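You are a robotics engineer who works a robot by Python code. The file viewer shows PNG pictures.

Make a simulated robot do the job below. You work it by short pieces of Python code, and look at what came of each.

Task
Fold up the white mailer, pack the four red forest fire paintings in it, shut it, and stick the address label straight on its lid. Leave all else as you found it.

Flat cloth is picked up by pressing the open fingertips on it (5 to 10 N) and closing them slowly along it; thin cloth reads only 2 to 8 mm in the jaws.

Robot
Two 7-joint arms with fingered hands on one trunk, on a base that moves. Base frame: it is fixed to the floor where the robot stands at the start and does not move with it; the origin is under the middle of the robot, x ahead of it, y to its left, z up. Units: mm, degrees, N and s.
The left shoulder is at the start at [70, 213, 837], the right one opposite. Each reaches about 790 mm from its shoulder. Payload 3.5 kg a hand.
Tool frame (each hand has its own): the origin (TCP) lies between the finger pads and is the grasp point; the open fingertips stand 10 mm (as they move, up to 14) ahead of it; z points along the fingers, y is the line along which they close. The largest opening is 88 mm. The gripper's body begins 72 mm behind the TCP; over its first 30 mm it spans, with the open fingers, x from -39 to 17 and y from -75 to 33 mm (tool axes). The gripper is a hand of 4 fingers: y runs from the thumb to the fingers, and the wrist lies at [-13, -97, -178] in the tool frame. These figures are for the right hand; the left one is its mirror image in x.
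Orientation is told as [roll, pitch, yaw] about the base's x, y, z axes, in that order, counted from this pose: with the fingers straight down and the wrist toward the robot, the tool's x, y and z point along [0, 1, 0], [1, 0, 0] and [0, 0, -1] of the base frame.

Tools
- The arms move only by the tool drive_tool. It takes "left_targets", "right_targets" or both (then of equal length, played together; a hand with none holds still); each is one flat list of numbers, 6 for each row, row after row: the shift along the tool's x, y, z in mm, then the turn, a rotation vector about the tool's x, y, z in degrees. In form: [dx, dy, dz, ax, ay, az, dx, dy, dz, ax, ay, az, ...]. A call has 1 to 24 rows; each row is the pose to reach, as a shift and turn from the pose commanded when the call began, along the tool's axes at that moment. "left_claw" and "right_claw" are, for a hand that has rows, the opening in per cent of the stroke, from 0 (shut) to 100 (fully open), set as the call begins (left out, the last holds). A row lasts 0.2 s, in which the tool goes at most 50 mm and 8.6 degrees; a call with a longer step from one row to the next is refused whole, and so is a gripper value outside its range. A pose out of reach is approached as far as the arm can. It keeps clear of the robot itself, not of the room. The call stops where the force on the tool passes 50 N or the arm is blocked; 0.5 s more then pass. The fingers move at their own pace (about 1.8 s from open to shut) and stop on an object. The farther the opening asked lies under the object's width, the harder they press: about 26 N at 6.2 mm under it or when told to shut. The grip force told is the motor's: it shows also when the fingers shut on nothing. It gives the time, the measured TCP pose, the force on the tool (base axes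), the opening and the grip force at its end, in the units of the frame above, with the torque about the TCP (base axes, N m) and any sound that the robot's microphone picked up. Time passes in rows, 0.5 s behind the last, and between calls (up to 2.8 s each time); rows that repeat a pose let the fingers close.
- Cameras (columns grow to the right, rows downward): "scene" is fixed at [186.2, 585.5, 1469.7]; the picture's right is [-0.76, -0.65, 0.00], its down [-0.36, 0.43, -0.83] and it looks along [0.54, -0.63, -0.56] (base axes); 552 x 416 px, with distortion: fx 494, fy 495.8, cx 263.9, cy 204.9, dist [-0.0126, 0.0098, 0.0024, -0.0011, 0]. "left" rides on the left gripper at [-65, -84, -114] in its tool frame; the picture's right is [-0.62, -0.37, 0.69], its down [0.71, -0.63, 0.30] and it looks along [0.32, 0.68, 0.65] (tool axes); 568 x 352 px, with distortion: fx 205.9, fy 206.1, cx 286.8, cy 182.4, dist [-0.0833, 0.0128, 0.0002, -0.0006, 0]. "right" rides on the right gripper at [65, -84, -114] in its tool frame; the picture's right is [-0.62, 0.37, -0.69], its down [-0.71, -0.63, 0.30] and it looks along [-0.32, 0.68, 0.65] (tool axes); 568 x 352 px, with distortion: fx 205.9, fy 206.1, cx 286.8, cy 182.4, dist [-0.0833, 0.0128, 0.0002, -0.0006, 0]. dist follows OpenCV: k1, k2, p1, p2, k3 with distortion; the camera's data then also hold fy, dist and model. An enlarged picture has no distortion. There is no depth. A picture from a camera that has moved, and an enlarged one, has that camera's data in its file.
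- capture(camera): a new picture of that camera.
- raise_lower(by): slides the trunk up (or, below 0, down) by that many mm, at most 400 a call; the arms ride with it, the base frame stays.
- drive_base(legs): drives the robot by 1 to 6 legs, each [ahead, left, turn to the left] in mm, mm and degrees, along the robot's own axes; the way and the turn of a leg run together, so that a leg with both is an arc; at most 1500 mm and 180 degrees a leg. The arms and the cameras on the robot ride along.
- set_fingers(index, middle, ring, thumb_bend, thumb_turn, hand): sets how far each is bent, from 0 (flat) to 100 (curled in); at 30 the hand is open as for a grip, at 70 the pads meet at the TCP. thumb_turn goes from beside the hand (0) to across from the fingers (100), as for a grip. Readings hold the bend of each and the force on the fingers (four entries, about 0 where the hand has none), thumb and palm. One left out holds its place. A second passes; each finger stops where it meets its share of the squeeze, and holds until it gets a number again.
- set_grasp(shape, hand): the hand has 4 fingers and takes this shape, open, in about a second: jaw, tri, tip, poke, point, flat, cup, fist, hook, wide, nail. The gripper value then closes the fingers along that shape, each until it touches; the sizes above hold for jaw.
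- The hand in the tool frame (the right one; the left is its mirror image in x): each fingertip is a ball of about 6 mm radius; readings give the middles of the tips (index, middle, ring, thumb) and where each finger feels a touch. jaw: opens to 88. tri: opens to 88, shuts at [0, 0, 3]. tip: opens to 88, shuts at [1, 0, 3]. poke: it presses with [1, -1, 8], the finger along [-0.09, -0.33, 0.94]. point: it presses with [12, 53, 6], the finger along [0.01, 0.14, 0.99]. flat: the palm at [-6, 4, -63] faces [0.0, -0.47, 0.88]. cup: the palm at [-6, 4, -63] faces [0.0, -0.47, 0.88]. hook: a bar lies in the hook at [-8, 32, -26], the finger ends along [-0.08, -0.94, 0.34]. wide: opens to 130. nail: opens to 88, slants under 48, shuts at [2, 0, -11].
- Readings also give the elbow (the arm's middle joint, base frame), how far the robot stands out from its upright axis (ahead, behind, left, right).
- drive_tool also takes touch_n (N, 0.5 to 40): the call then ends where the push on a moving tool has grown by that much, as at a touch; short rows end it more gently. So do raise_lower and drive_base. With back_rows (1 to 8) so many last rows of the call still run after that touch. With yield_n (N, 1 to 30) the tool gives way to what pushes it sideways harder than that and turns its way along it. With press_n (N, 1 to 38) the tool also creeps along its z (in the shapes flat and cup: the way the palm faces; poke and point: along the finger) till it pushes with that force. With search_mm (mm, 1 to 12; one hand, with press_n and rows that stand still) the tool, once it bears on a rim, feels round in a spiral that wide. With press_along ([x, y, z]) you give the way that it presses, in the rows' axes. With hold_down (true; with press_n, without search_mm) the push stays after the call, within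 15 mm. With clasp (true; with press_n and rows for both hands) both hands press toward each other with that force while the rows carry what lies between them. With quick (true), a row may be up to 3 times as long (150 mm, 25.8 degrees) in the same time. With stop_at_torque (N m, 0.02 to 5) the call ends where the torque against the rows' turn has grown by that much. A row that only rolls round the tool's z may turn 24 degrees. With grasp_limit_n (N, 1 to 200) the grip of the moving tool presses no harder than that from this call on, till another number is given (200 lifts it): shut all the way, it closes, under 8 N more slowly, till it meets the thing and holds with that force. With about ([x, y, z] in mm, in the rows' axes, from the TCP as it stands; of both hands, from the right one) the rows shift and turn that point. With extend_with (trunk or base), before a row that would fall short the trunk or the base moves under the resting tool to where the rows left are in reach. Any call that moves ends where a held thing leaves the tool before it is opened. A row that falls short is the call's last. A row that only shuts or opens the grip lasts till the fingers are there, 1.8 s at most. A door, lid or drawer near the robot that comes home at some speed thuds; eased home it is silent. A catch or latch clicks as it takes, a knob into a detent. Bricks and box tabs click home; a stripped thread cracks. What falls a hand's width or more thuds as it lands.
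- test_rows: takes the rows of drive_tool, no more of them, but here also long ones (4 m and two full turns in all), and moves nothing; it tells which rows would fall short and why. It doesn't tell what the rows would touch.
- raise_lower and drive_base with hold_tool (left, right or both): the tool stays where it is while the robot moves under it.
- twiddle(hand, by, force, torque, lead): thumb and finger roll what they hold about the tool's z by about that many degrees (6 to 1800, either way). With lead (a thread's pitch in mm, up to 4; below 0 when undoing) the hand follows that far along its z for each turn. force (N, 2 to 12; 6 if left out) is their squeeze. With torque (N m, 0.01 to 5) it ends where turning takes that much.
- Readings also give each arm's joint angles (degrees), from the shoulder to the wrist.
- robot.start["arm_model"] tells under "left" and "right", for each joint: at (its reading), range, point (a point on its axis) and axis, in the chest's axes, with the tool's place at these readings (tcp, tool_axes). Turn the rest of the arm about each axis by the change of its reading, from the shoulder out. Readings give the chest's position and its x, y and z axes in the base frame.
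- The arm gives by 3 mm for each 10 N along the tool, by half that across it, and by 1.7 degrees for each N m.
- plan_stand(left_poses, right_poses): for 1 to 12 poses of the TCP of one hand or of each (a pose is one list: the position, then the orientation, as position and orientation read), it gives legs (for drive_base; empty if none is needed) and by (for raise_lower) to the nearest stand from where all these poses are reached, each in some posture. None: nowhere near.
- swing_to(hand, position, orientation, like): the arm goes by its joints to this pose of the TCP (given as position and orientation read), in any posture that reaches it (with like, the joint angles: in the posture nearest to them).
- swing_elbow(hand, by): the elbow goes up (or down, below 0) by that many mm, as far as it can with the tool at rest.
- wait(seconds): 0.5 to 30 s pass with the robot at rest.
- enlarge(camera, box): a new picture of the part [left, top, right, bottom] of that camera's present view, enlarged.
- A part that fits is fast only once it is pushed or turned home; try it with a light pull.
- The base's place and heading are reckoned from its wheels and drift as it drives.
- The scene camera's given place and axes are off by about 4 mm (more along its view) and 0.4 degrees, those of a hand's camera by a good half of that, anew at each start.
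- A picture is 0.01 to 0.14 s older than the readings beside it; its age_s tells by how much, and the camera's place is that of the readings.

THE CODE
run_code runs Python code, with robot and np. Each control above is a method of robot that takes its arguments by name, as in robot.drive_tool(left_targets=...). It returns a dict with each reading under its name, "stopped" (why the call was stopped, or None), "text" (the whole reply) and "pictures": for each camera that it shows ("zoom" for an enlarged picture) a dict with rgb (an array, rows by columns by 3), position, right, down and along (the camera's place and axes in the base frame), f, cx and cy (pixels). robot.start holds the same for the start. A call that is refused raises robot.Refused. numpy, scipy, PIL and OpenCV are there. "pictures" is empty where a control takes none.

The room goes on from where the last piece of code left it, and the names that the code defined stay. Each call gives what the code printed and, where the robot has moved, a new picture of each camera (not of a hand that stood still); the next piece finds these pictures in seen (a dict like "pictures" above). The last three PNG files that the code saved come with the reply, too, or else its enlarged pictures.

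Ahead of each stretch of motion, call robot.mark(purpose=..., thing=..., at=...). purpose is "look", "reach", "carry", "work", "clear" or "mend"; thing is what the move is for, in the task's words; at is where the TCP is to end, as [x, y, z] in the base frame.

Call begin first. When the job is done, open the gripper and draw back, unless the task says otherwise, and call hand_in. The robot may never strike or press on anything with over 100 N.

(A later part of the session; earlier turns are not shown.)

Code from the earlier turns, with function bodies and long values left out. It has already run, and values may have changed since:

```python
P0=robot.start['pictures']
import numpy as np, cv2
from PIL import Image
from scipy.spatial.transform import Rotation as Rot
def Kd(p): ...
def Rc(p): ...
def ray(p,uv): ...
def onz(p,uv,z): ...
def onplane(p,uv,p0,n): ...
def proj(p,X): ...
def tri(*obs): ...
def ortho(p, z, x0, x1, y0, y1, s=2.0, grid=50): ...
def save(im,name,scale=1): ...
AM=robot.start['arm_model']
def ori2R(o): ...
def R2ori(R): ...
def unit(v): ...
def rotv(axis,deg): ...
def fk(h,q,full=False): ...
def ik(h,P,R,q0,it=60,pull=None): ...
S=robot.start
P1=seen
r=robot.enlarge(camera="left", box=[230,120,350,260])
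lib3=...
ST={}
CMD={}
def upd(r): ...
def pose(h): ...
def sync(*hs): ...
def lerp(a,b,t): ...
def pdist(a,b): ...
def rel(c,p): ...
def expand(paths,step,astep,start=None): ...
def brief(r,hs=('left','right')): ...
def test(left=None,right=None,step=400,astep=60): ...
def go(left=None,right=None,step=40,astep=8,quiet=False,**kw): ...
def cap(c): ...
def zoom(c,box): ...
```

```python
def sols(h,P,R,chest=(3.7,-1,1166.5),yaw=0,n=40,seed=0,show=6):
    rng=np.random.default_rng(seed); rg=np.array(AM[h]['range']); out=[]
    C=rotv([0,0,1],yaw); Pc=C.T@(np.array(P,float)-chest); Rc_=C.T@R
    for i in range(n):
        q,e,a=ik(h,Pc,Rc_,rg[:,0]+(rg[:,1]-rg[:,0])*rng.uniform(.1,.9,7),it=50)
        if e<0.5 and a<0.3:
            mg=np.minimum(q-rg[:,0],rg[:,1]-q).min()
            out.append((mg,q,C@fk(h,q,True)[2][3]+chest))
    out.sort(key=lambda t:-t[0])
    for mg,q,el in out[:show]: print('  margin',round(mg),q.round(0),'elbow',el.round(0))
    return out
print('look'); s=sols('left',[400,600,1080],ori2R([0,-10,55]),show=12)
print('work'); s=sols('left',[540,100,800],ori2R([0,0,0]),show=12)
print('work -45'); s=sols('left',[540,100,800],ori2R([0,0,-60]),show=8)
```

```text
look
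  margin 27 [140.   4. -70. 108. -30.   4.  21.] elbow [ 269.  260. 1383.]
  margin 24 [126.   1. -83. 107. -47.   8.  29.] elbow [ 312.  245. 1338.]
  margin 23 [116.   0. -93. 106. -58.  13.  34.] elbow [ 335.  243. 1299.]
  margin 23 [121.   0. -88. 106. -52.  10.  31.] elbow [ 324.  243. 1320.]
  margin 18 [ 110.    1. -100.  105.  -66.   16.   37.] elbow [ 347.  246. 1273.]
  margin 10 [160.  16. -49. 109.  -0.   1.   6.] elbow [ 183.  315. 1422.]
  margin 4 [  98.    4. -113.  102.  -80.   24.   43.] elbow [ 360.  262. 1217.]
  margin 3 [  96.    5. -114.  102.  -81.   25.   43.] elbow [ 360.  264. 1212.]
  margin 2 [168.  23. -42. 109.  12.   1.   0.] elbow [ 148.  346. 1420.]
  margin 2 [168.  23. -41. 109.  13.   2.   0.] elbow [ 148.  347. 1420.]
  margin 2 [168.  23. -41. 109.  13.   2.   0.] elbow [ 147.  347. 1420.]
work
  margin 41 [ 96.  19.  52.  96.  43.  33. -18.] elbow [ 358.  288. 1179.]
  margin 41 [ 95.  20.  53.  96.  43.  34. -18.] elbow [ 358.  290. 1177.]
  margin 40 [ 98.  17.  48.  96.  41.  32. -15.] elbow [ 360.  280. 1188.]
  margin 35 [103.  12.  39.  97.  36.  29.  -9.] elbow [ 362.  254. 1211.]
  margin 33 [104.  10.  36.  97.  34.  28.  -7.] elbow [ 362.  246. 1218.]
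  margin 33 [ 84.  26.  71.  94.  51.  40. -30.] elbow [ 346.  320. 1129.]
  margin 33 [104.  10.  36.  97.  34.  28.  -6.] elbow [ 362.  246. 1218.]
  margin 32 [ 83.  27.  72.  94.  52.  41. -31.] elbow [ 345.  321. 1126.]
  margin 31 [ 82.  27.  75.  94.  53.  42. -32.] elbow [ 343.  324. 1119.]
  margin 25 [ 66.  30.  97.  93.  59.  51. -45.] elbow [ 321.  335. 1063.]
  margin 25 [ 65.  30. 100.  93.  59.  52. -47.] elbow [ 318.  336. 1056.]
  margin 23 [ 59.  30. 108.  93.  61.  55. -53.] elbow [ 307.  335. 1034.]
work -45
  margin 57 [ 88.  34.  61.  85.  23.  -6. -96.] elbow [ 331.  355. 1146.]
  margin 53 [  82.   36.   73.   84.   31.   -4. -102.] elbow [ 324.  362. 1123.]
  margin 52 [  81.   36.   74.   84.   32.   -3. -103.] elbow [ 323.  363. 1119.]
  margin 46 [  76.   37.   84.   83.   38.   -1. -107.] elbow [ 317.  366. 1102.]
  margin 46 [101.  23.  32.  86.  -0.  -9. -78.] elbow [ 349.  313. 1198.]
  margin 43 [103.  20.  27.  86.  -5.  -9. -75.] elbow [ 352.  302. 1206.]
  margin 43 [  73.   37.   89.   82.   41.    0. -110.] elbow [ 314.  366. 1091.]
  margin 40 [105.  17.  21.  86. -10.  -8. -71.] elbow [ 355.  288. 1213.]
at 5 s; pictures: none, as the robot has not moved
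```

```python
tg=[([420,600,1130],ori2R([0,-10,55]))]
t=test(left=tg)
if 'every row is in reach' in t['text']:
    robot.mark(purpose="look",thing="forest fire paintings",at=[420,600,1130])
    r=go(left=tg,step=45)
```

```text
every row is in reach
left fingertips at the last pose, as now bent (base frame): [[451.0, 638.0, 1137.0], [440.0, 647.0, 1136.0], [428.0, 655.0, 1139.0], [391.0, 561.0, 1121.0]]
t 7.1 stopped: None
  left [419.6, 600.5, 1131.3] [-0.2, -9.7, 55.2] F [-0.1, 0.8, -0.4] T [0.0, 0.01, -0.02] w 87.6 ff [0.0, 0.1, 0.0, 0.0, 0.0, 0.0] q [150.7, 5.2, -62.0, 102.0, -19.0, -8.2, 17.8]
  > left joints allow a turn about the tool's z of: [100.0, -130.0]
at 7 s; pictures: scene, left
```

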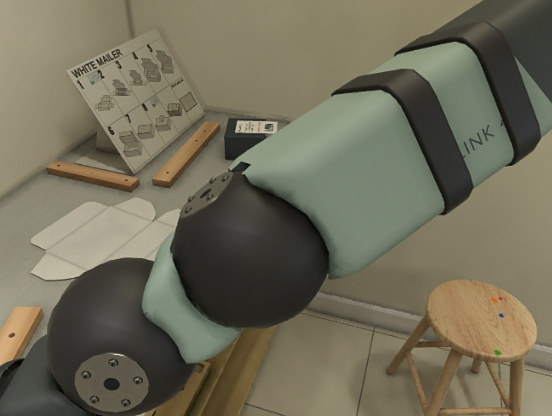

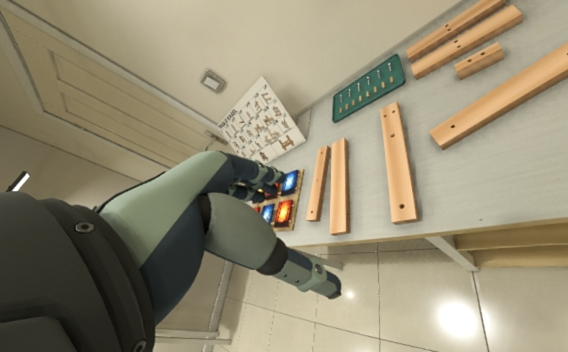

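```python
P2=seen
zp=zoom('left',[225,150,335,245])
save(ortho(P2['left'],800,300,900,950,1550,1.5,50),'a.png')
```

```text
at 7 s; pictures: a.png
```

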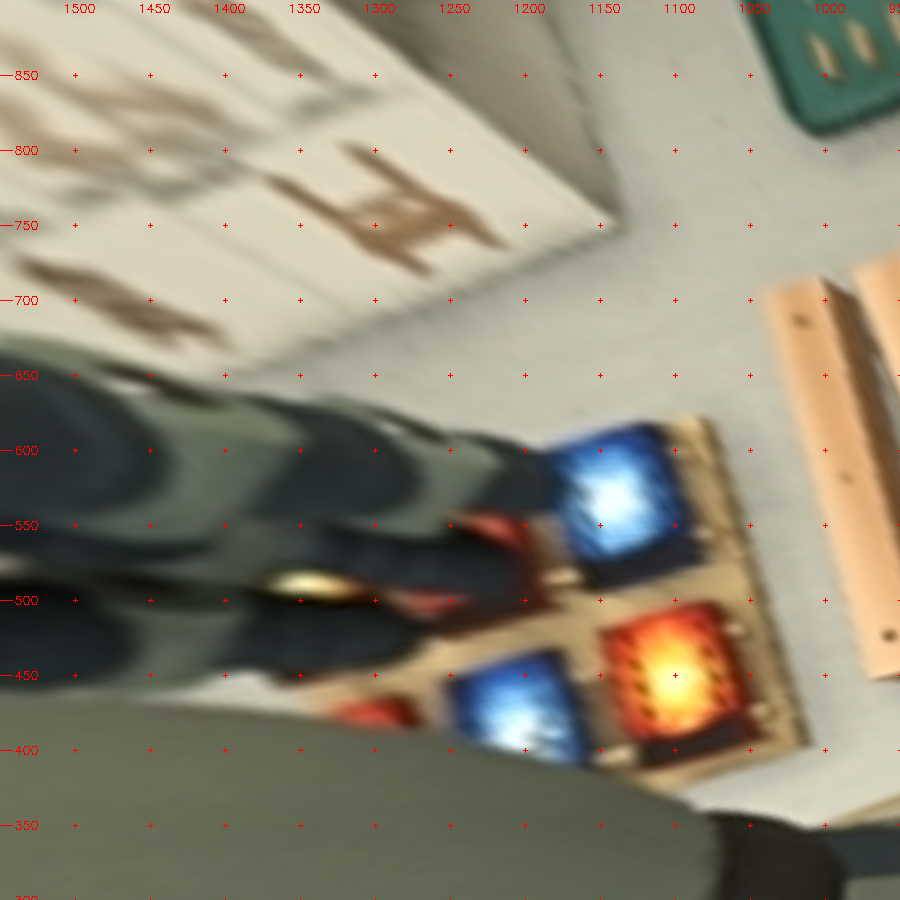

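```python
import glob
print(sorted(glob.glob('*.png')))
im=Image.open('019_zoom.png'); print(im.info)
for uv in [(389,372)]: print('scene foot',onz(P1['scene'],uv,0))
for uv in [(72,259),(63,335),(147,254)]: print('right foot',onz(P1['right'],uv,0))
for z in [0,100,200,300]: print(z,[onz(P1['left'],uv,z).round(0) for uv in [(567,275),(551,285),(543,315),(556,340)]])
print('stool top',tri((P1['scene'],(498,352)),(P1['right'],(69,306))),tri((P1['scene'],(501,316)),(P1['right'],(121,318))))
print('shelf',tri((P1['scene'],(288,229)),(P1['right'],(241,139))), tri((P1['scene'],(286,296)),(P1['right'],(204,191))))
```

```text
['a.png', 'b.png', 'c.png']
Traceback (most recent call last):
  File "code19", line 4, in <module>
    im=Image.open('019_zoom.png'); print(im.info)
FileNotFoundError: [Errno 2] No such file or directory: '019_zoom.png'
at 7 s; pictures: none, as the robot has not moved
```

```python
import os; print(os.getcwd(), os.listdir('.'))
for uv in [(389,372)]: print('scene foot',onz(P1['scene'],uv,0))
for uv in [(72,259),(63,335),(147,254)]: print('right foot',onz(P1['right'],uv,0))
for z in [0,100,200,300]: print(z,[onz(P1['left'],uv,z).round(0) for uv in [(567,275),(551,285),(543,315),(556,340)]])
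print('stool top',tri((P1['scene'],(498,352)),(P1['right'],(69,306))),tri((P1['scene'],(501,316)),(P1['right'],(121,318))))
print('shelf',tri((P1['scene'],(288,229)),(P1['right'],(241,139))), tri((P1['scene'],(286,296)),(P1['right'],(204,191))))
def planeview(p,O,A,B,a0,a1,b0,b1,s=3,grid=20):
    aa=np.arange(a0,a1,1/s);bb=np.arange(b0,b1,1/s);AA,BB=np.meshgrid(aa,bb)
    X=np.array(O)+AA.reshape(-1,1)*np.array(A)+BB.reshape(-1,1)*np.array(B)
    uv=proj(p,X).reshape(*AA.shape,2).astype(np.float32)
    im=cv2.remap(np.ascontiguousarray(p['rgb']),uv[...,0],uv[...,1],cv2.INTER_CUBIC)
    if grid:
        for a in np.arange(np.ceil(a0/grid)*grid,a1,grid):
            c=int(round((a-a0)*s)); cv2.putText(im,str(int(a)),(c-10,12),0,0.35,(255,0,0),1)
            for b in np.arange(np.ceil(b0/grid)*grid,b1,grid): cv2.drawMarker(im,(c,int(round((b-b0)*s))),(255,0,0),cv2.MARKER_CROSS,4,1)
        for b in np.arange(np.ceil(b0/grid)*grid,b1,grid): cv2.putText(im,str(int(b)),(1,int(round((b-b0)*s))+4),0,0.35,(255,0,0),1)
    return im
Pr,Rr=np.array(S['right_position']),ori2R(S['right_orientation'])
save(planeview(P0['scene'],Pr+Rr[:,0]*5,Rr[:,1],Rr[:,2],-200,100,-260,40,3),'a.png')
```

```text
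/workdir/runs/start0 ['now.json', '.link', 'lib3.py', '.new', 'a.png', '.mark', 'c.png', '.shown', 'lib.py', 'lib2.py', 'printed.txt', 'pics', 'b.png']
scene foot [ 576.4702686  -557.72961653    0.        ]
right foot [ 358.53187112 -321.56424678    0.        ]
right foot [ 128.93018997 -524.77431673    0.        ]
right foot [ 561.19218441 -555.76496051    0.        ]
0 [array([246.,  -0.,   0.]), array([243.,  68.,   0.]), array([177., 178.,   0.]), array([103., 217.,   0.])]
100 [array([258.,  14., 100.]), array([255.,  78., 100.]), array([194., 180., 100.]), array([125., 216., 100.])]
200 [array([269.,  29., 200.]), array([267.,  87., 200.]), array([211., 182., 200.]), array([148., 215., 200.])]
300 [array([281.,  44., 300.]), array([279.,  97., 300.]), array([227., 184., 300.]), array([170., 214., 300.])]
stool top (array([ 268.71845485, -440.08181941,  455.44444436]), [3.8, 3.8]) (array([ 306.00696318, -579.43651494,  447.64830746]), [4.0, 4.0])
shelf (array([ 994.99474078, -427.41831742,  585.55965901]), [75.8, 75.8]) (array([1025.50121137, -536.99501221,   96.11672004]), [4.3, 4.3])
at 7 s; pictures: a.png
```

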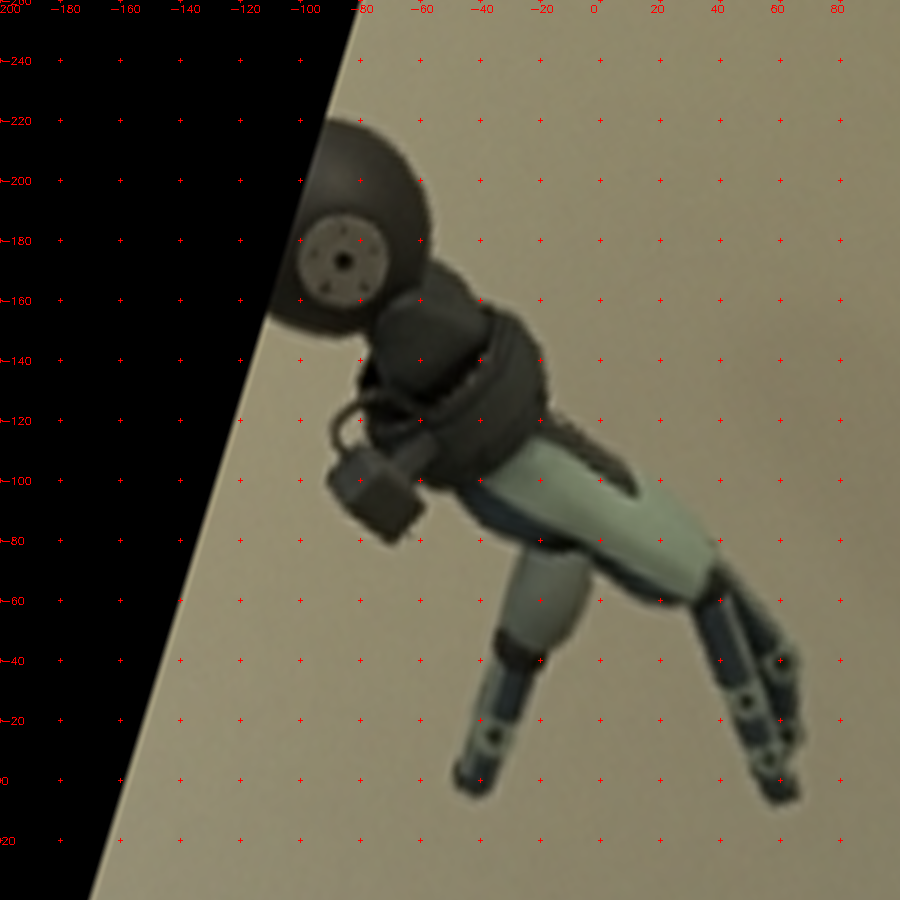

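```python
print(sorted(os.listdir('pics')))
robot.mark(purpose="reach",thing="white mailer",at=[398,652,1130])
r=upd(robot.drive_base(legs=[[214,-98,21.4]])); sync(); print(r['text'])
```

```text
['000_left.json', '000_left.png', '000_right.json', '000_right.png', '000_scene.json', '000_scene.png', '001_left.json', '001_left.png', '001_right.json', '001_right.png', '001_scene.json', '001_scene.png', '002_zoom.json', '002_zoom.png', '003_zoom.json', '003_zoom.png', '004_zoom.json', '004_zoom.png', '005_zoom.json', '005_zoom.png', '006_zoom.json', '006_zoom.png', '007_zoom.json', '007_zoom.png', '008_zoom.json', '008_zoom.png', '009_zoom.json', '009_zoom.png', '010_zoom.json', '010_zoom.png', '011_zoom.json', '011_zoom.png', '012_zoom.json', '012_zoom.png', '013_zoom.json', '013_zoom.png', '014_zoom.json', '014_zoom.png', '015_zoom.json', '015_zoom.png', '016_zoom.json', '016_zoom.png', '017_zoom.json', '017_zoom.png', '018_zoom.json', '018_zoom.png', '019_zoom.json', '019_zoom.png', '020_zoom.json', '020_zoom.png', '021_zoom.json', '021_zoom.png', '022_zoom.json', '022_zoom.png', '023_zoom.json', '023_zoom.png', '024_zoom.json', '024_zoom.png', '026_left.json', '026_left.png', '026_right.json', '026_right.png', '026_scene.json', '026_scene.png', '028_left.json', '028_left.png', '028_right.json', '028_right.png', '028_scene.json', '028_scene.png', '029_zoom.json', '029_zoom.png', '030_zoom.json', '030_zoom.png', '031_zoom.json', '031_zoom.png', '032_scene.json', '032_scene.png', '034_left.json', '034_left.png', '034_right.json', '034_right.png', '034_scene.json', '034_scene.png', '037_left.json', '037_left.png', '037_right.json', '037_right.png', '037_scene.json', '037_scene.png', '038_zoom.json', '038_zoom.png']
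clock: 9.6
left_position: [390.1, 659.6, 1130.2]
left_orientation: [-0.2, -9.9, 77.1]
left_contact_force: [0.4, -0.3, 0.1]
left_torque: [-0.02, 0.0, -0.02]
left_width: 87.6
left_gripper_force: 0.0
left_shape: jaw
left_bend: [30.0, 30.0, 30.0, 30.0, 97.0]
left_finger forces: [0.0, 0.0, 0.1, 0.1, 0.0, 0.0]
left_fingertips: [[-4.7, 49.6, 1.9], [9.2, 50.1, 3.2], [24.1, 49.7, 0.3], [-0.3, -49.7, 1.0]]
left_joint angles: [150.7, 5.2, -62.0, 102.2, -19.0, -8.2, 17.8]
left_elbow: [335.9, 271.9, 1412.1]
right_position: [812.1, -327.3, 1225.3]
right_orientation: [0.1, 0.1, 21.9]
right_contact_force: [0.7, 0.3, -0.5]
right_torque: [0.01, -0.03, 0.03]
right_width: 87.7
right_gripper_force: 0.0
right_shape: jaw
right_bend: [30.0, 30.0, 30.0, 30.0, 97.0]
right_finger forces: [0.1, 0.1, 0.0, 0.1, 0.0, 0.0]
right_fingertips: [[5.3, 49.7, 1.5], [-9.0, 50.3, 4.0], [-23.5, 50.3, 0.2], [0.2, -50.4, 0.9]]
right_joint angles: [158.8, 7.3, -67.2, 83.6, -66.4, -34.2, -1.6]
right_elbow: [499.4, -242.6, 1431.8]
trunk travel left (down, up): [-730.0, 110.0]
robot x, y, heading: [224.8, -56.1, 21.7]
stands out: [506.0, 265.0, 665.0, 520.0]
chest position: [227.3, -52.2, 1166.4]
chest axes: [[0.9277, 0.3733, -0.0028], [-0.3733, 0.9277, 0.0001], [0.0027, 0.0009, 1.0]]
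at 10 s; pictures: scene, right, left
```

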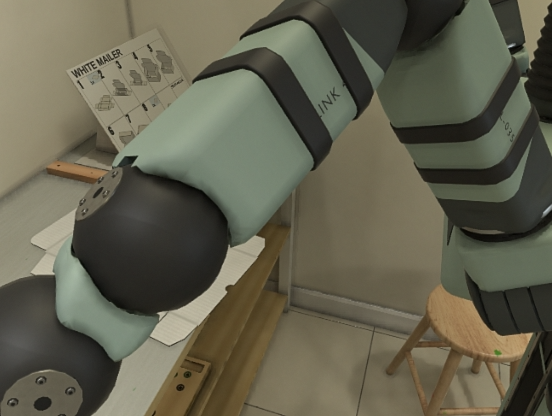

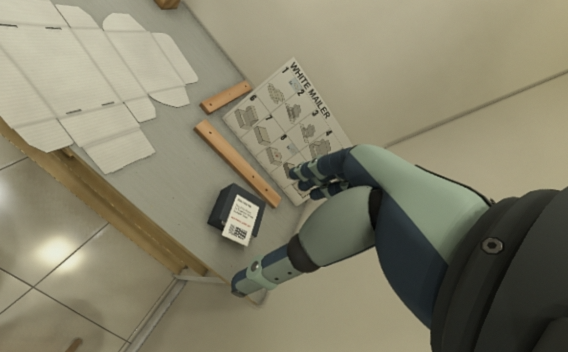

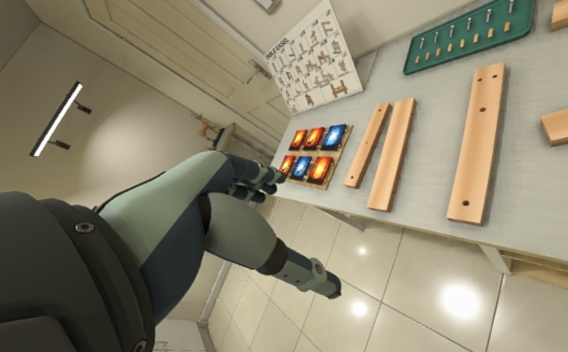

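```python
P3=seen
zp3=zoom('left',[265,110,360,200])
zi=zoom('right',[215,50,350,190])
zb3=zoom('right',[0,0,210,180])
```

```text
at 10 s; pictures: 041_zoom.png, 042_zoom.png, 043_zoom.png
```

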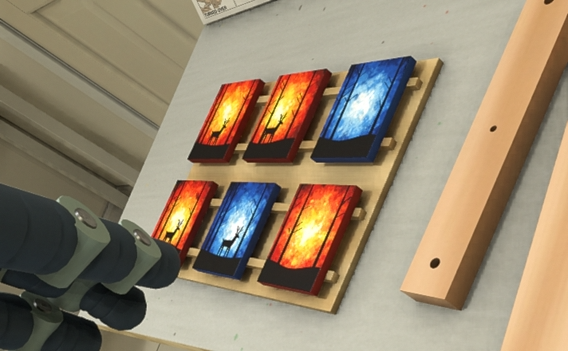

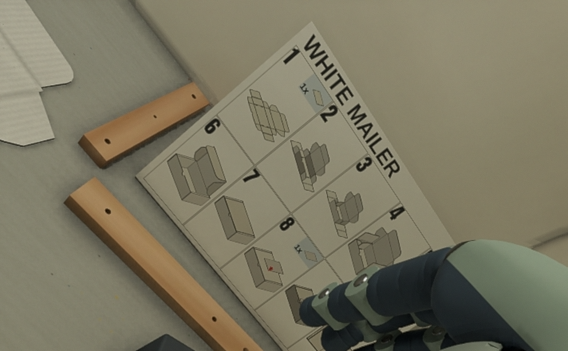

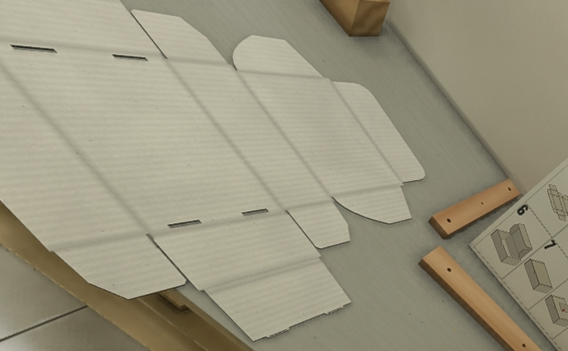

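```python
BX={'c':np.array([835,110.5,790.]),'yaw':10.9}
def RB(): return rotv([0,0,1],BX['yaw'])
def B(u,v,w): return BX['c']+RB()@np.array([u,v,w],float)
def toB(X): return (np.array(X)-BX['c'])@RB()
def O(roll,pitch,yaw): return RB()@ori2R([roll,pitch,yaw])
def chest():
    return np.array(ST['chest position']),np.array(ST['chest axes']).T
def bestq(h,P,R,show=4,n=30):
    c,C=chest(); return sols(h,P,R,chest=c,yaw=np.degrees(np.arctan2(C[1,0],C[0,0])),show=show,n=n)
print('L hold')
for yw in [-90,-70]: bestq('left',B(15,45,10),O(0,0,yw)); print()
for pit,pos in [(-80,(-170,-65,0)),(-80,(-128,-65,0)),(-40,(-110,-65,40)),(0,(-70,-65,58)),(25,(-35,-65,45))]:
    print('R',pit); bestq('right',B(*pos),O(0,pit,0))
```

```text
L hold


R -80
  margin 2 [  -0.   -2.  129.   57.  -82.  -38. -145.] elbow [ 375. -188.  873.]
  margin 2 [  -0.   -2.  129.   57.  -82.  -38. -145.] elbow [ 375. -188.  873.]
  margin 2 [  -0.   -2.  129.   57.  -82.  -38. -145.] elbow [ 375. -188.  873.]
  margin 2 [  -0.   -2.  129.   57.  -82.  -38. -145.] elbow [ 375. -188.  873.]
R -80
  margin 3 [   7.   -4.  131.   48.  -81.  -36. -140.] elbow [ 404. -167.  878.]
  margin 2 [   7.   -4.  130.   47.  -82.  -35. -139.] elbow [ 406. -166.  878.]
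  margin 2 [   7.   -4.  130.   47.  -82.  -35. -139.] elbow [ 406. -166.  878.]
  margin 2 [   7.   -4.  130.   47.  -82.  -35. -139.] elbow [ 406. -166.  878.]
R -40
  margin 16 [ 86.  18.  38. 111.  -2.  99. -39.] elbow [ 661. -186. 1126.]
  margin 15 [ 88.  14.  30. 111. -19. 100. -49.] elbow [ 659. -169. 1135.]
  margin 15 [ 89.  12.  27. 111. -25. 100. -52.] elbow [ 658. -162. 1137.]
  margin 15 [ 89.  12.  27. 110. -27. 100. -53.] elbow [ 658. -160. 1137.]
R 0
  margin 32 [113.   9.  35. 100.  42.  22.   8.] elbow [ 640. -146. 1260.]
  margin 29 [103.  19.  53.  98.  55.  29.  -2.] elbow [ 660. -189. 1216.]
  margin 26 [116.   3.  27. 101.  35.  19.  14.] elbow [ 626. -122. 1276.]
  margin 25 [100.  22.  59.  98.  59.  32.  -5.] elbow [ 663. -200. 1200.]
R 25
  margin 31 [101.   8.  44.  62.  49. -18. -18.] elbow [ 651. -136. 1202.]
  margin 28 [105.   5.  33.  65.  38. -23.  -9.] elbow [ 644. -124. 1218.]
  margin 25 [107.   2.  24.  67.  29. -26.  -2.] elbow [ 637. -112. 1229.]
  margin 25 [107.   2.  24.  67.  29. -26.  -2.] elbow [ 637. -112. 1229.]
at 10 s; pictures: none, as the robot has not moved
```

```python
lib4='''
def skew(a): return np.array([[0,-a[2],a[1]],[a[2],0,-a[0]],[-a[1],a[0],0]])
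def bfk(h,Q):
    m=AM[h]; N=len(Q); R=np.tile(np.eye(3),(N,1,1)); t=np.zeros((N,3)); pts=[]; axs=[]
    for i in range(7):
        a=unit(m['axis'][i]); p=np.array(m['point'][i]); K=skew(a); th=np.radians(Q[:,i]-m['at'][i])
        pts.append(R@p+t); axs.append(R@a)
        Ri=np.eye(3)+np.sin(th)[:,None,None]*K+(1-np.cos(th))[:,None,None]*(K@K)
        t=np.einsum('nij,nj->ni',R,p-Ri@p)+t; R=R@Ri
    T=np.array(m['tool_axes']).T; u,s,vt=np.linalg.svd(T); T=u@vt
    return R@np.array(m['tcp'])+t,R@T,np.stack(pts,1),np.stack(axs,1)
def bik(h,P,R,Q,it=40,center=0.0):
    rg=np.array(AM[h]['range']); lo=rg[:,0]+1; hi=rg[:,1]-1; Q=np.clip(Q,lo,hi)
    for k in range(it):
        p,r,pts,axs=bfk(h,Q)
        e=np.concatenate([P-p,200*Rot.from_matrix(R@r.transpose(0,2,1)).as_rotvec()],1)
        J=np.concatenate([np.cross(axs,p[:,None]-pts),200*axs],2).transpose(0,2,1)
        w=np.ones_like(Q)
        for _ in range(2):
            Jw=J*w[:,None,:]
            A=Jw@Jw.transpose(0,2,1)+100*np.eye(6)
            dq=np.degrees(np.einsum('nij,ni->nj',Jw,np.linalg.solve(A,e[...,None])[...,0]))
            w=np.where(((Q<=lo+1e-6)&(dq<0))|((Q>=hi-1e-6)&(dq>0)),0,w)
        dq*=np.minimum(1,20/np.maximum(1e-9,np.abs(dq).max(1)))[:,None]; Q=np.clip(Q+dq,lo,hi)
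    p,r,pts,axs=bfk(h,Q)
    err=np.linalg.norm(P-p,axis=1)+200*np.linalg.norm(Rot.from_matrix(R@r.transpose(0,2,1)).as_rotvec(),axis=1)
    return Q,err,pts
def reach(h,poses,c,yaw,n=24,seed=0):
    rng=np.random.default_rng(seed); rg=np.array(AM[h]['range']); C=rotv([0,0,1],yaw)
    P=np.repeat(np.array([C.T@(np.array(p[0])-c) for p in poses]),n,0); R=np.repeat(np.array([C.T@p[1] for p in poses]),n,0)
    Q,err,pts=bik(h,P,R,rg[:,0]+(rg[:,1]-rg[:,0])*rng.uniform(.1,.9,(len(P),7)))
    mg=np.minimum(Q-rg[:,0],rg[:,1]-Q).min(1); mg[err>1.5]=-9
    mg=mg.reshape(-1,n); i=mg.argmax(1); ar=np.arange(len(poses))
    return mg.max(1),Q.reshape(-1,n,7)[ar,i],pts.reshape(-1,n,7,3)[ar,i]@C.T+c
'''
open('lib4.py','w').write(lib4); exec(lib4)
nT=np.array([np.cos(np.radians(21.6)),np.sin(np.radians(21.6)),0]); tT=np.array([-nT[1],nT[0],0])
def T(a,b,z): return a*nT+b*tT+np.array([0,0,z])
def toT(X): X=np.array(X); return np.array([X@nT,X@tT,X[2]])
RP=[(B(-128,-65,0),O(0,-80,0)),(B(-128,-65,0),O(0,-80,30)),(B(-110,-65,40),O(0,-40,0)),(B(-70,-65,58),O(0,0,0)),(B(-35,-65,45),O(0,25,0)),
    (B(0,-250,5),O(0,0,90)),(B(0,-150,60),O(0,-30,90)),(B(0,-90,30),O(0,0,90)),(B(0,-50,60),O(0,25,90)),(B(110,-170,10),O(0,-20,90)),(B(60,-90,80),O(0,0,90)),(B(70,-60,60),O(0,0,0)),(B(200,-170,10),O(0,-20,70))]
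LP=[(B(15,45,10),O(0,0,-90)),(B(15,45,10),O(0,0,-45)),(B(0,250,5),O(0,0,-90)),(B(0,150,60),O(0,-30,-90)),(B(0,50,60),O(0,25,-90)),(B(70,60,60),O(0,0,0))]
for a in [260,330,400]:
    for z in [880,980,1080,1166,1270]:
        c=T(a,-160,z)
        print(a,z,reach('right',RP,c,21.6)[0].round(0).astype(int),reach('left',LP,c,21.6)[0].round(0).astype(int))
```

```text
260 880 [ 8 -9 -9 17 26 26 52 36 21 34 40 27 -9] [24 33 23 28 11 19]
260 980 [ 9  8  1 24 31 37 58 43 29 34 47 22 -9] [26 30 35 34 10 25]
260 1080 [ 2 17  2 20 32 53 62 52 30 -9 48 22 -9] [24 37 31 33 11 28]
260 1166 [ 1 14  3 26 33 63 64 46 30 -9 47 27 -9] [16 38 -9 -9  9 29]
260 1270 [ 5  4  8 29 33 49 43 49 27 -9 39 42 -9] [-9 28 -9 -9  4 24]
330 880 [-9 -9 -9  7 18 13 41 25 27 48 35 21 53] [38 34 39 44 16 27]
330 980 [13 -9 -9  9 28 21 40 38 35 57 42 13 54] [39 36 48 49 22 27]
330 1080 [ 2  9  3 10 33 41 45 40 37 59 54 26 44] [38 36 52 53 24 30]
330 1166 [ 1  5  2 17 34 52 53 46 35 47 59 24  9] [35 47 48 50 24 32]
330 1270 [-9  3  3 30 36 59 57 47 34 -9 53 36 -9] [24 42 28 24 19 36]
400 880 [-9 -9 -9  3 16  7 26 17 23 43 26 15 50] [45 30 31 43 22 23]
400 980 [14 -9 -9 -9 18 12 23 22 31 52 38  8 63] [45 26 40 46 27 30]
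400 1080 [ 3  4 -9 -9 17 26 28 24 30 58 36 22 69] [45 32 51 50 31 30]
400 1166 [ 5  1  3  4 23 37 38 32 34 54 41 22 61] [45 39 51 58 29 30]
400 1270 [-9  2  1 20 36 51 52 46 35 48 51 31 25] [38 50 49 54 27 42]
at 10 s; pictures: none, as the robot has not moved
```

```python
for a,z in [(300,1166),(300,1260),(270,1200),(330,1260)]:
    c=T(a,-160,z); print('a,z',a,z)
    for yw in [0,20,40,60,90]:
        print('  yaw',yw,reach('right',[(B(-135,-70,-5),O(0,p,yw)) for p in [-30,-40,-50,-60,-70,-80]],c,21.6)[0].round(0).astype(int))
```

```text
a,z 300 1166
  yaw 0 [ 8  1  1  1 -9  1]
  yaw 20 [11  3  8 11 -9  7]
  yaw 40 [20 23 14 22  1 11]
  yaw 60 [24 29 36 25  2 31]
  yaw 90 [38 45 48 25  7 25]
a,z 300 1260
  yaw 0 [ 9  9  6  3 -9 -9]
  yaw 20 [18 17  1 15  1 -9]
  yaw 40 [32 21 24 29 -9  1]
  yaw 60 [43 39 31 29 11  9]
  yaw 90 [45 49 46 29 12 -9]
a,z 270 1200
  yaw 0 [ 9  1  5  4 -9 -9]
  yaw 20 [18 12  9 17 -9  2]
  yaw 40 [31 27 27 24 -9 12]
  yaw 60 [35 39 37 26  1 24]
  yaw 90 [48 47 51 26 22 21]
a,z 330 1260
  yaw 0 [ 4  8  5  1 -9 -9]
  yaw 20 [15 15  4 13 -9 -9]
  yaw 40 [28 19 22 28 -9  2]
  yaw 60 [40 36 28 28 -9 15]
  yaw 90 [42 46 44 22 18 -9]
at 10 s; pictures: none, as the robot has not moved
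```

```python
robot.mark(purpose="reach",thing="white mailer",at=[495,690,1130])
r=upd(robot.drive_base(legs=[[112,-10,0]])); sync(); print(ST['robot x, y, heading'],r['stopped'])
Lpre=(B(15,70,130),O(0,0,-80)); Rpre=(B(-200,-110,40),O(0,-50,38))
t=test(left=[Lpre],right=[Rpre],step=60,astep=12)
print(reach('left',[Lpre],chest()[0],21.7)); print(reach('right',[Rpre],chest()[0],21.7))
```

```text
[331.7, -28.1, 21.8] None
right hand would fall short: row 6, 7, 8, 9, 10, 11, 12, 13 (row 6: joint 4, 5 at its end (1 is at the shoulder); short by 26.0 mm and 3.0 degrees; another posture of the arm reaches the last pose; with extend_with the robot looks for a place from which the rows are in reach)
left fingertips at the last pose, as now bent (base frame): [[847.0, 133.0, 919.0], [861.0, 137.0, 918.0], [874.0, 142.0, 921.0], [817.0, 228.0, 920.0]]
right fingertips at the last pose, as now bent (base frame): [[674.0, -8.0, 867.0], [686.0, -16.0, 867.0], [695.0, -27.0, 869.0], [636.0, -60.0, 792.0]]
(array([38.31744338]), array([[ 103.17532302,   15.31744338,   59.11846373,   71.7929887 ,
          29.32123073,  -36.373284  , -104.75988625]]), array([[[ 344.05392688,  140.52602287, 1166.8       ],
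        [ 319.17899899,  203.16783721, 1166.76745564],
        [ 387.65381156,  255.64784606, 1186.44736199],
        [ 565.52661704,  359.41084227, 1219.35048779],
        [ 765.54458718,  286.89790901, 1150.82796497],
        [ 813.68292375,  277.06541205, 1097.81822477],
        [ 825.49540857,  246.17307717, 1053.84711099]]]))
(array([12.49863439]), array([[   0.34609761,   60.97195954,   87.44117457,  127.51601478,
         -65.43178586,   -8.71171027, -159.50136561]]), array([[[ 451.5762839 , -129.66572893, 1167.        ],
        [ 476.54997498, -192.37597233, 1167.01124102],
        [ 505.52829246, -264.24435628, 1124.1698766 ],
        [ 566.90766767, -419.17603677,  998.86949081],
        [ 488.91801293, -244.02457277,  884.02229488],
        [ 538.40693894, -193.15232529,  870.06555317],
        [ 574.54960821, -151.76781989,  867.17415726]]]))
at 11 s; pictures: scene, right, left
```

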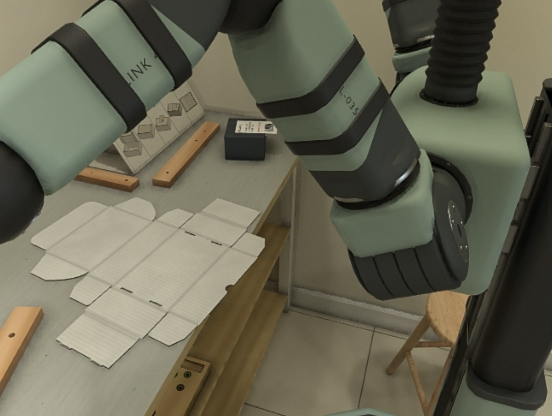

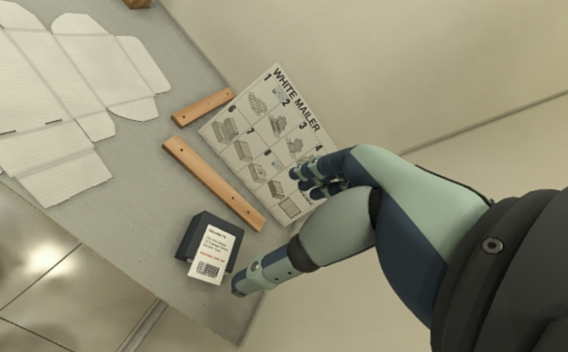

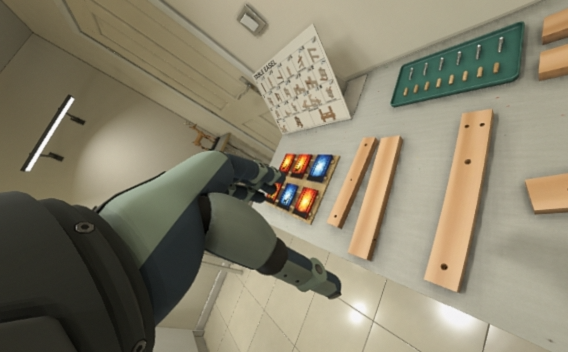

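```python
P4=seen
sA=zoom('scene',[45,270,205,380]); sB=zoom('scene',[20,190,180,300]); sC=zoom('scene',[130,190,280,310])
rA=zoom('right',[0,90,130,215]); rB=zoom('right',[60,10,190,160]); rC=zoom('right',[0,0,130,110])
def bview(p,w,u0,u1,v0,v1,s=3,grid=20):
    im=planeview(p,B(0,0,w),-RB()[:,1],-RB()[:,0],-v1,-v0,-u1,-u0,s,0)
    if grid:
        for v in np.arange(np.ceil(v0/grid)*grid,v1,grid):
            c=int(round((v1-v)*s)); cv2.putText(im,str(int(v)),(c-10,12),0,0.35,(255,0,0),1)
            for u in np.arange(np.ceil(u0/grid)*grid,u1,grid): cv2.drawMarker(im,(c,int(round((u1-u)*s))),(255,0,0),cv2.MARKER_CROSS,4,1)
        for u in np.arange(np.ceil(u0/grid)*grid,u1,grid): cv2.putText(im,str(int(u)),(1,int(round((u1-u)*s))+4),0,0.35,(255,0,0),1)
    return im
def merge(ims):
    o=ims[0].copy()
    for i in ims[1:]:
        m=cv2.erode((o.sum(2)>0).astype(np.uint8),np.ones((5,5)))==0; o[m]=i[m]
    return o
a=merge([bview(p,0,-170,370,-290,290,2,0) for p in (sC,sA,sB)]); b=merge([bview(p,0,-170,370,-290,290,2,0) for p in (rA,rC,rB)])
save(a,'a.png'); save(b,'b.png')
g=lambda x:cv2.normalize(cv2.cvtColor(x,cv2.COLOR_RGB2GRAY),None,0,255,cv2.NORM_MINMAX)
save(np.dstack([g(a),g(b),g(b)]),'c.png')
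```

```text
at 11 s; pictures: a.png, b.png, c.png
```

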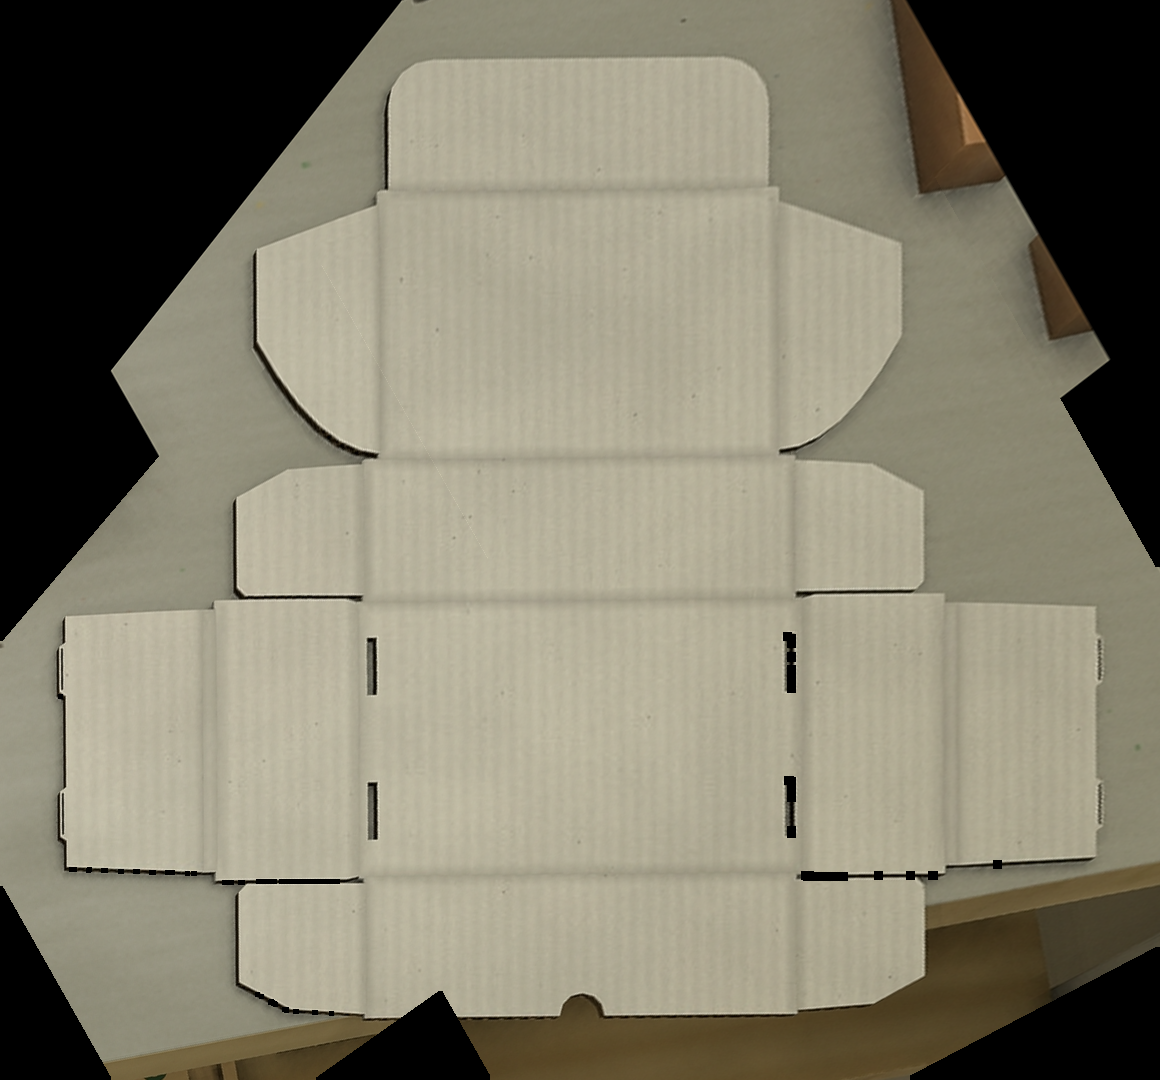

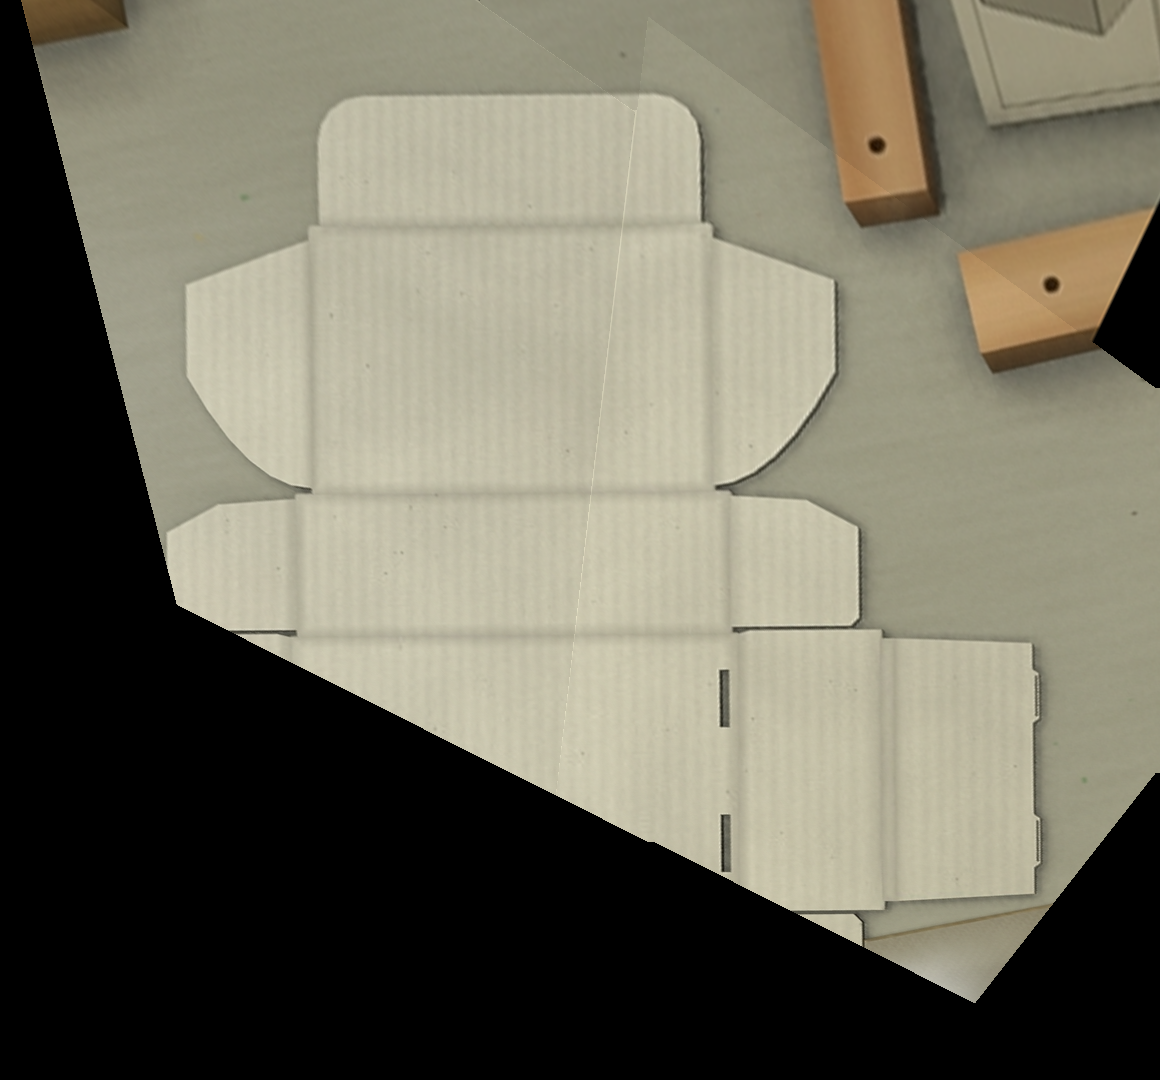

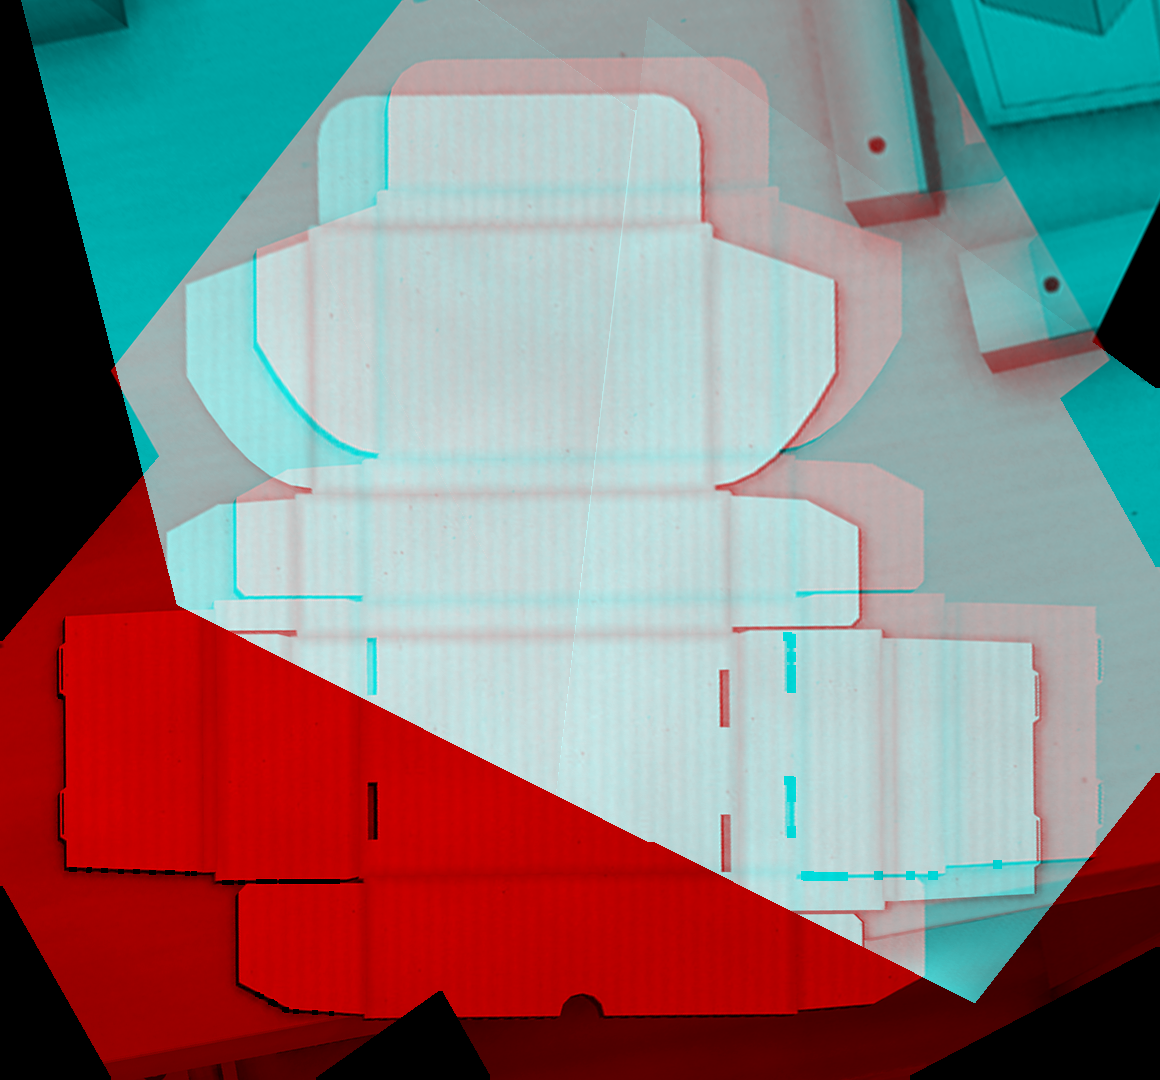

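```python
import json
def loadpic(n):
    f=glob.glob('pics/%s.json'%n)[0]; d=json.load(open(f)); d['rgb']=np.array(Image.open(f[:-4]+'png').convert('RGB')); return d
print({k:v for k,v in loadpic('030_zoom').items() if k!='rgb'})
# points picked in the two top views (scene, right)
pairs={'slotRb':((790,663),(724.5,698)),'slotRf':((791,807),(726,843)),'lidFR':((778,187),(711,223.5)),'lidFL':((378,190),(309.5,226)),
'wingR1':((901,243),(834,280.5)),'wingR2':((902,333),(835,372)),'wingL1':((257,249),(186,285)),'wingL2':((257,345),(187,376)),
'earR1':((873,463.5),(807,500.5)),'earR2':((923,491),(858,527)),'earL1':((289,470),(218,505)),'earL2':((237,499),(167,533.5)),
'spineRb':((944,594),(881.5,630)),'spineRf':((945,873),(884,909)),'innerRb':((1095,607),(1031.5,644)),'innerRf':((1096,857),(1034,893)),
'dot1':((683,20),(622.5,54.5)),'dot2':((305,164),(244,197)),'dot3':((1137,747),(1084,780)),'spk1':((437,330),(367.5,366.5)),'spk2':((635,414),(567.5,451.5)),'spk3':((470,517),(402,552.5))}
def px2B(c): return B(370-c[1]/2,290-c[0]/2,0)
for k,(a,b) in pairs.items():
    X,e=tri((P4['scene'],proj(P4['scene'],px2B(a))[0]),(P4['right'],proj(P4['right'],px2B(b))[0]))
    print(k,toB(X).round(1),e)
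```

```text
{'position': [359.5, -406.0, 1338.9], 'right': [0.3692, -0.6216, 0.6909], 'down': [-0.6308, -0.7135, -0.3047], 'along': [0.6825, -0.3234, -0.6556], 'f': 347.7, 'cx': 580.3, 'cy': 355.0, 'age_s': 0.078}
slotRb [ 18.1 -82.9  21.6] [1.5, 1.5]
slotRf [-51.5 -83.6  21.6] [1.5, 1.5]
lidFR [246.8 -76.1  21.9] [2.1, 2.1]
lidFL [245.6 117.1  21.8] [2.0, 2.0]
wingR1 [ 219.4 -135.3   22.1] [2.2, 2.2]
wingR2 [ 175.6 -135.8   22.3] [2.4, 2.4]
wingL1 [216.7 175.9  22.4] [1.8, 1.8]
wingL2 [172.4 175.3  21.7] [1.0, 1.0]
earR1 [ 113.5 -122.4   22. ] [2.0, 2.0]
earR2 [ 100.7 -146.9   21.7] [1.9, 1.9]
earL1 [110.6 160.2  22.3] [1.5, 1.5]
earL2 [ 97.1 185.   21.9] [1.4, 1.4]
spineRb [  51.4 -157.9   21.1] [2.0, 2.0]
spineRf [ -83.  -159.2   20.9] [1.7, 1.7]
innerRb [  44.5 -230.3   21.8] [2.0, 2.0]
innerRf [ -75.5 -231.6   21.5] [1.6, 1.6]
dot1 [330.1 -32.   19.7] [2.3, 2.3]
dot2 [261.  150.9  19.5] [2.0, 2.0]
dot3 [ -20.5 -254.9   18.7] [1.9, 1.9]
spk1 [177.7  88.8  22.2] [1.9, 1.9]
spk2 [137.1  -7.1  22. ] [2.1, 2.1]
spk3 [88.2 72.3 21.8] [1.7, 1.7]
at 11 s; pictures: none, as the robot has not moved
```

```python
BX={'c':B(-16.7,18.2,22),'yaw':11.25}; print(BX)
for uv in [(150,402),(290,170)]: print('edge',toB(onz(P1['scene'],uv,809.5)).round(0),toT(onz(P1['scene'],uv,809.5)).round(0))
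lib5='''
def track(h,poses,Q0,c,yaw):
    C=rotv([0,0,1],yaw); rg=np.array(AM[h]['range']); mid=rg.mean(1); Q=np.atleast_2d(np.array(Q0,float)); out=[]; worst=np.full(len(Q),99.)
    for P,R in poses:
        Pn=np.tile(C.T@(np.array(P)-c),(len(Q),1)); Rn=np.tile(C.T@R,(len(Q),1,1))
        Q,err,pts=bik(h,Pn,Rn,Q,it=8)
        mg=np.minimum(Q-rg[:,0],rg[:,1]-Q).min(1); mg[err>2]=-9; worst=np.minimum(worst,mg); out.append(Q.copy())
    return worst,np.stack(out,1)
def dense(h,path,step=25,astep=6): return [path[0]]+expand({h:path[1:]},step,astep,{h:(np.array(path[0][0]),path[0][1])})[h]
def plan(h,path,n=60,show=4,c=None,yaw=None):
    c0,C=chest(); c=c0 if c is None else c; yaw=np.degrees(np.arctan2(C[1,0],C[0,0])) if yaw is None else yaw
    rg=np.array(AM[h]['range']); rng=np.random.default_rng(1); D=dense(h,path)
    w,Q=track(h,[D[0]]*5+D,rg[:,0]+(rg[:,1]-rg[:,0])*rng.uniform(.1,.9,(n,7)) if False else startq(h,D[0],c,yaw,n),c,yaw)
    o=np.argsort(-w)
    for i in o[:show]: print('  worst',round(w[i]),Q[i,5].round(0),'->',Q[i,-1].round(0))
    return Q[o[0],5]
def startq(h,p,c,yaw,n):
    rg=np.array(AM[h]['range']); rng=np.random.default_rng(1); C=rotv([0,0,1],yaw)
    Q,err,_=bik(h,np.tile(C.T@(np.array(p[0])-c),(n,1)),np.tile(C.T@p[1],(n,1,1)),rg[:,0]+(rg[:,1]-rg[:,0])*rng.uniform(.1,.9,(n,7)))
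    return Q[err<2] if (err<2).any() else Q
def at(tip,X,R): return (np.array(X,float)-R@np.array(tip,float),R)
'''
open('lib5.py','w').write(lib5); exec(lib5)
TH=np.array([0,-23.7,4.5])
def fw(phi,r,off,v):
    p=np.radians(phi); return B(-67-r*np.cos(p)-off*np.sin(p),v,-1+r*np.sin(p)-off*np.cos(p))
for yw in [38,50]:
    pathF=[at(TH,B(-165,-90,25),O(0,-45,yw)),at(TH,B(-150,-80,-18),O(0,-55,yw)),at(TH,B(-122,-70,-22),O(0,-55,yw))]+[at(TH,fw(ph,55,o,-70),O(0,pi,yw)) for ph,o,pi in [(20,14,-52),(45,10,-40),(70,9,-22),(90,8.5,-8),(110,8.5,0)]]
    q0=plan('right',pathF)
```

```text
{'c': array([815.15975244, 125.21375467, 812.        ]), 'yaw': 11.25}
edge [-158.  264.   -2.] [696. 104. 810.]
edge [ -29. -460.   -2.] [ 693. -630.  810.]
  worst 7 [  24.   55.   70.  135.  -71.   11. -165.] -> [ 83.  43.  85. 121.  56.  35. -51.]
  worst 7 [  20.   56.   75.  135.  -68.   10. -165.] -> [ 80.  43.  90. 120.  58.  36. -52.]
  worst 6 [   4.   57.   95.  136.  -57.    9. -166.] -> [ 66.  42. 108. 119.  69.  40. -57.]
  worst 5 [  -1.   56.  102.  136.  -54.    9. -167.] -> [ 62.  41. 113. 119.  71.  41. -58.]
  worst 10 [  31.   64.   70.  134.  -54.    5. -153.] -> [ 85.  46.  82. 119.  47.  27. -67.]
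  worst 10 [  27.   65.   76.  134.  -51.    5. -153.] -> [ 81.  46.  88. 119.  51.  28. -68.]
  worst 10 [  25.   65.   78.  134.  -50.    5. -153.] -> [ 79.  46.  90. 119.  52.  28. -69.]
  worst 10 [  25.   65.   78.  134.  -50.    5. -153.] -> [ 79.  46.  90. 119.  52.  28. -69.]
at 11 s; pictures: none, as the robot has not moved
```

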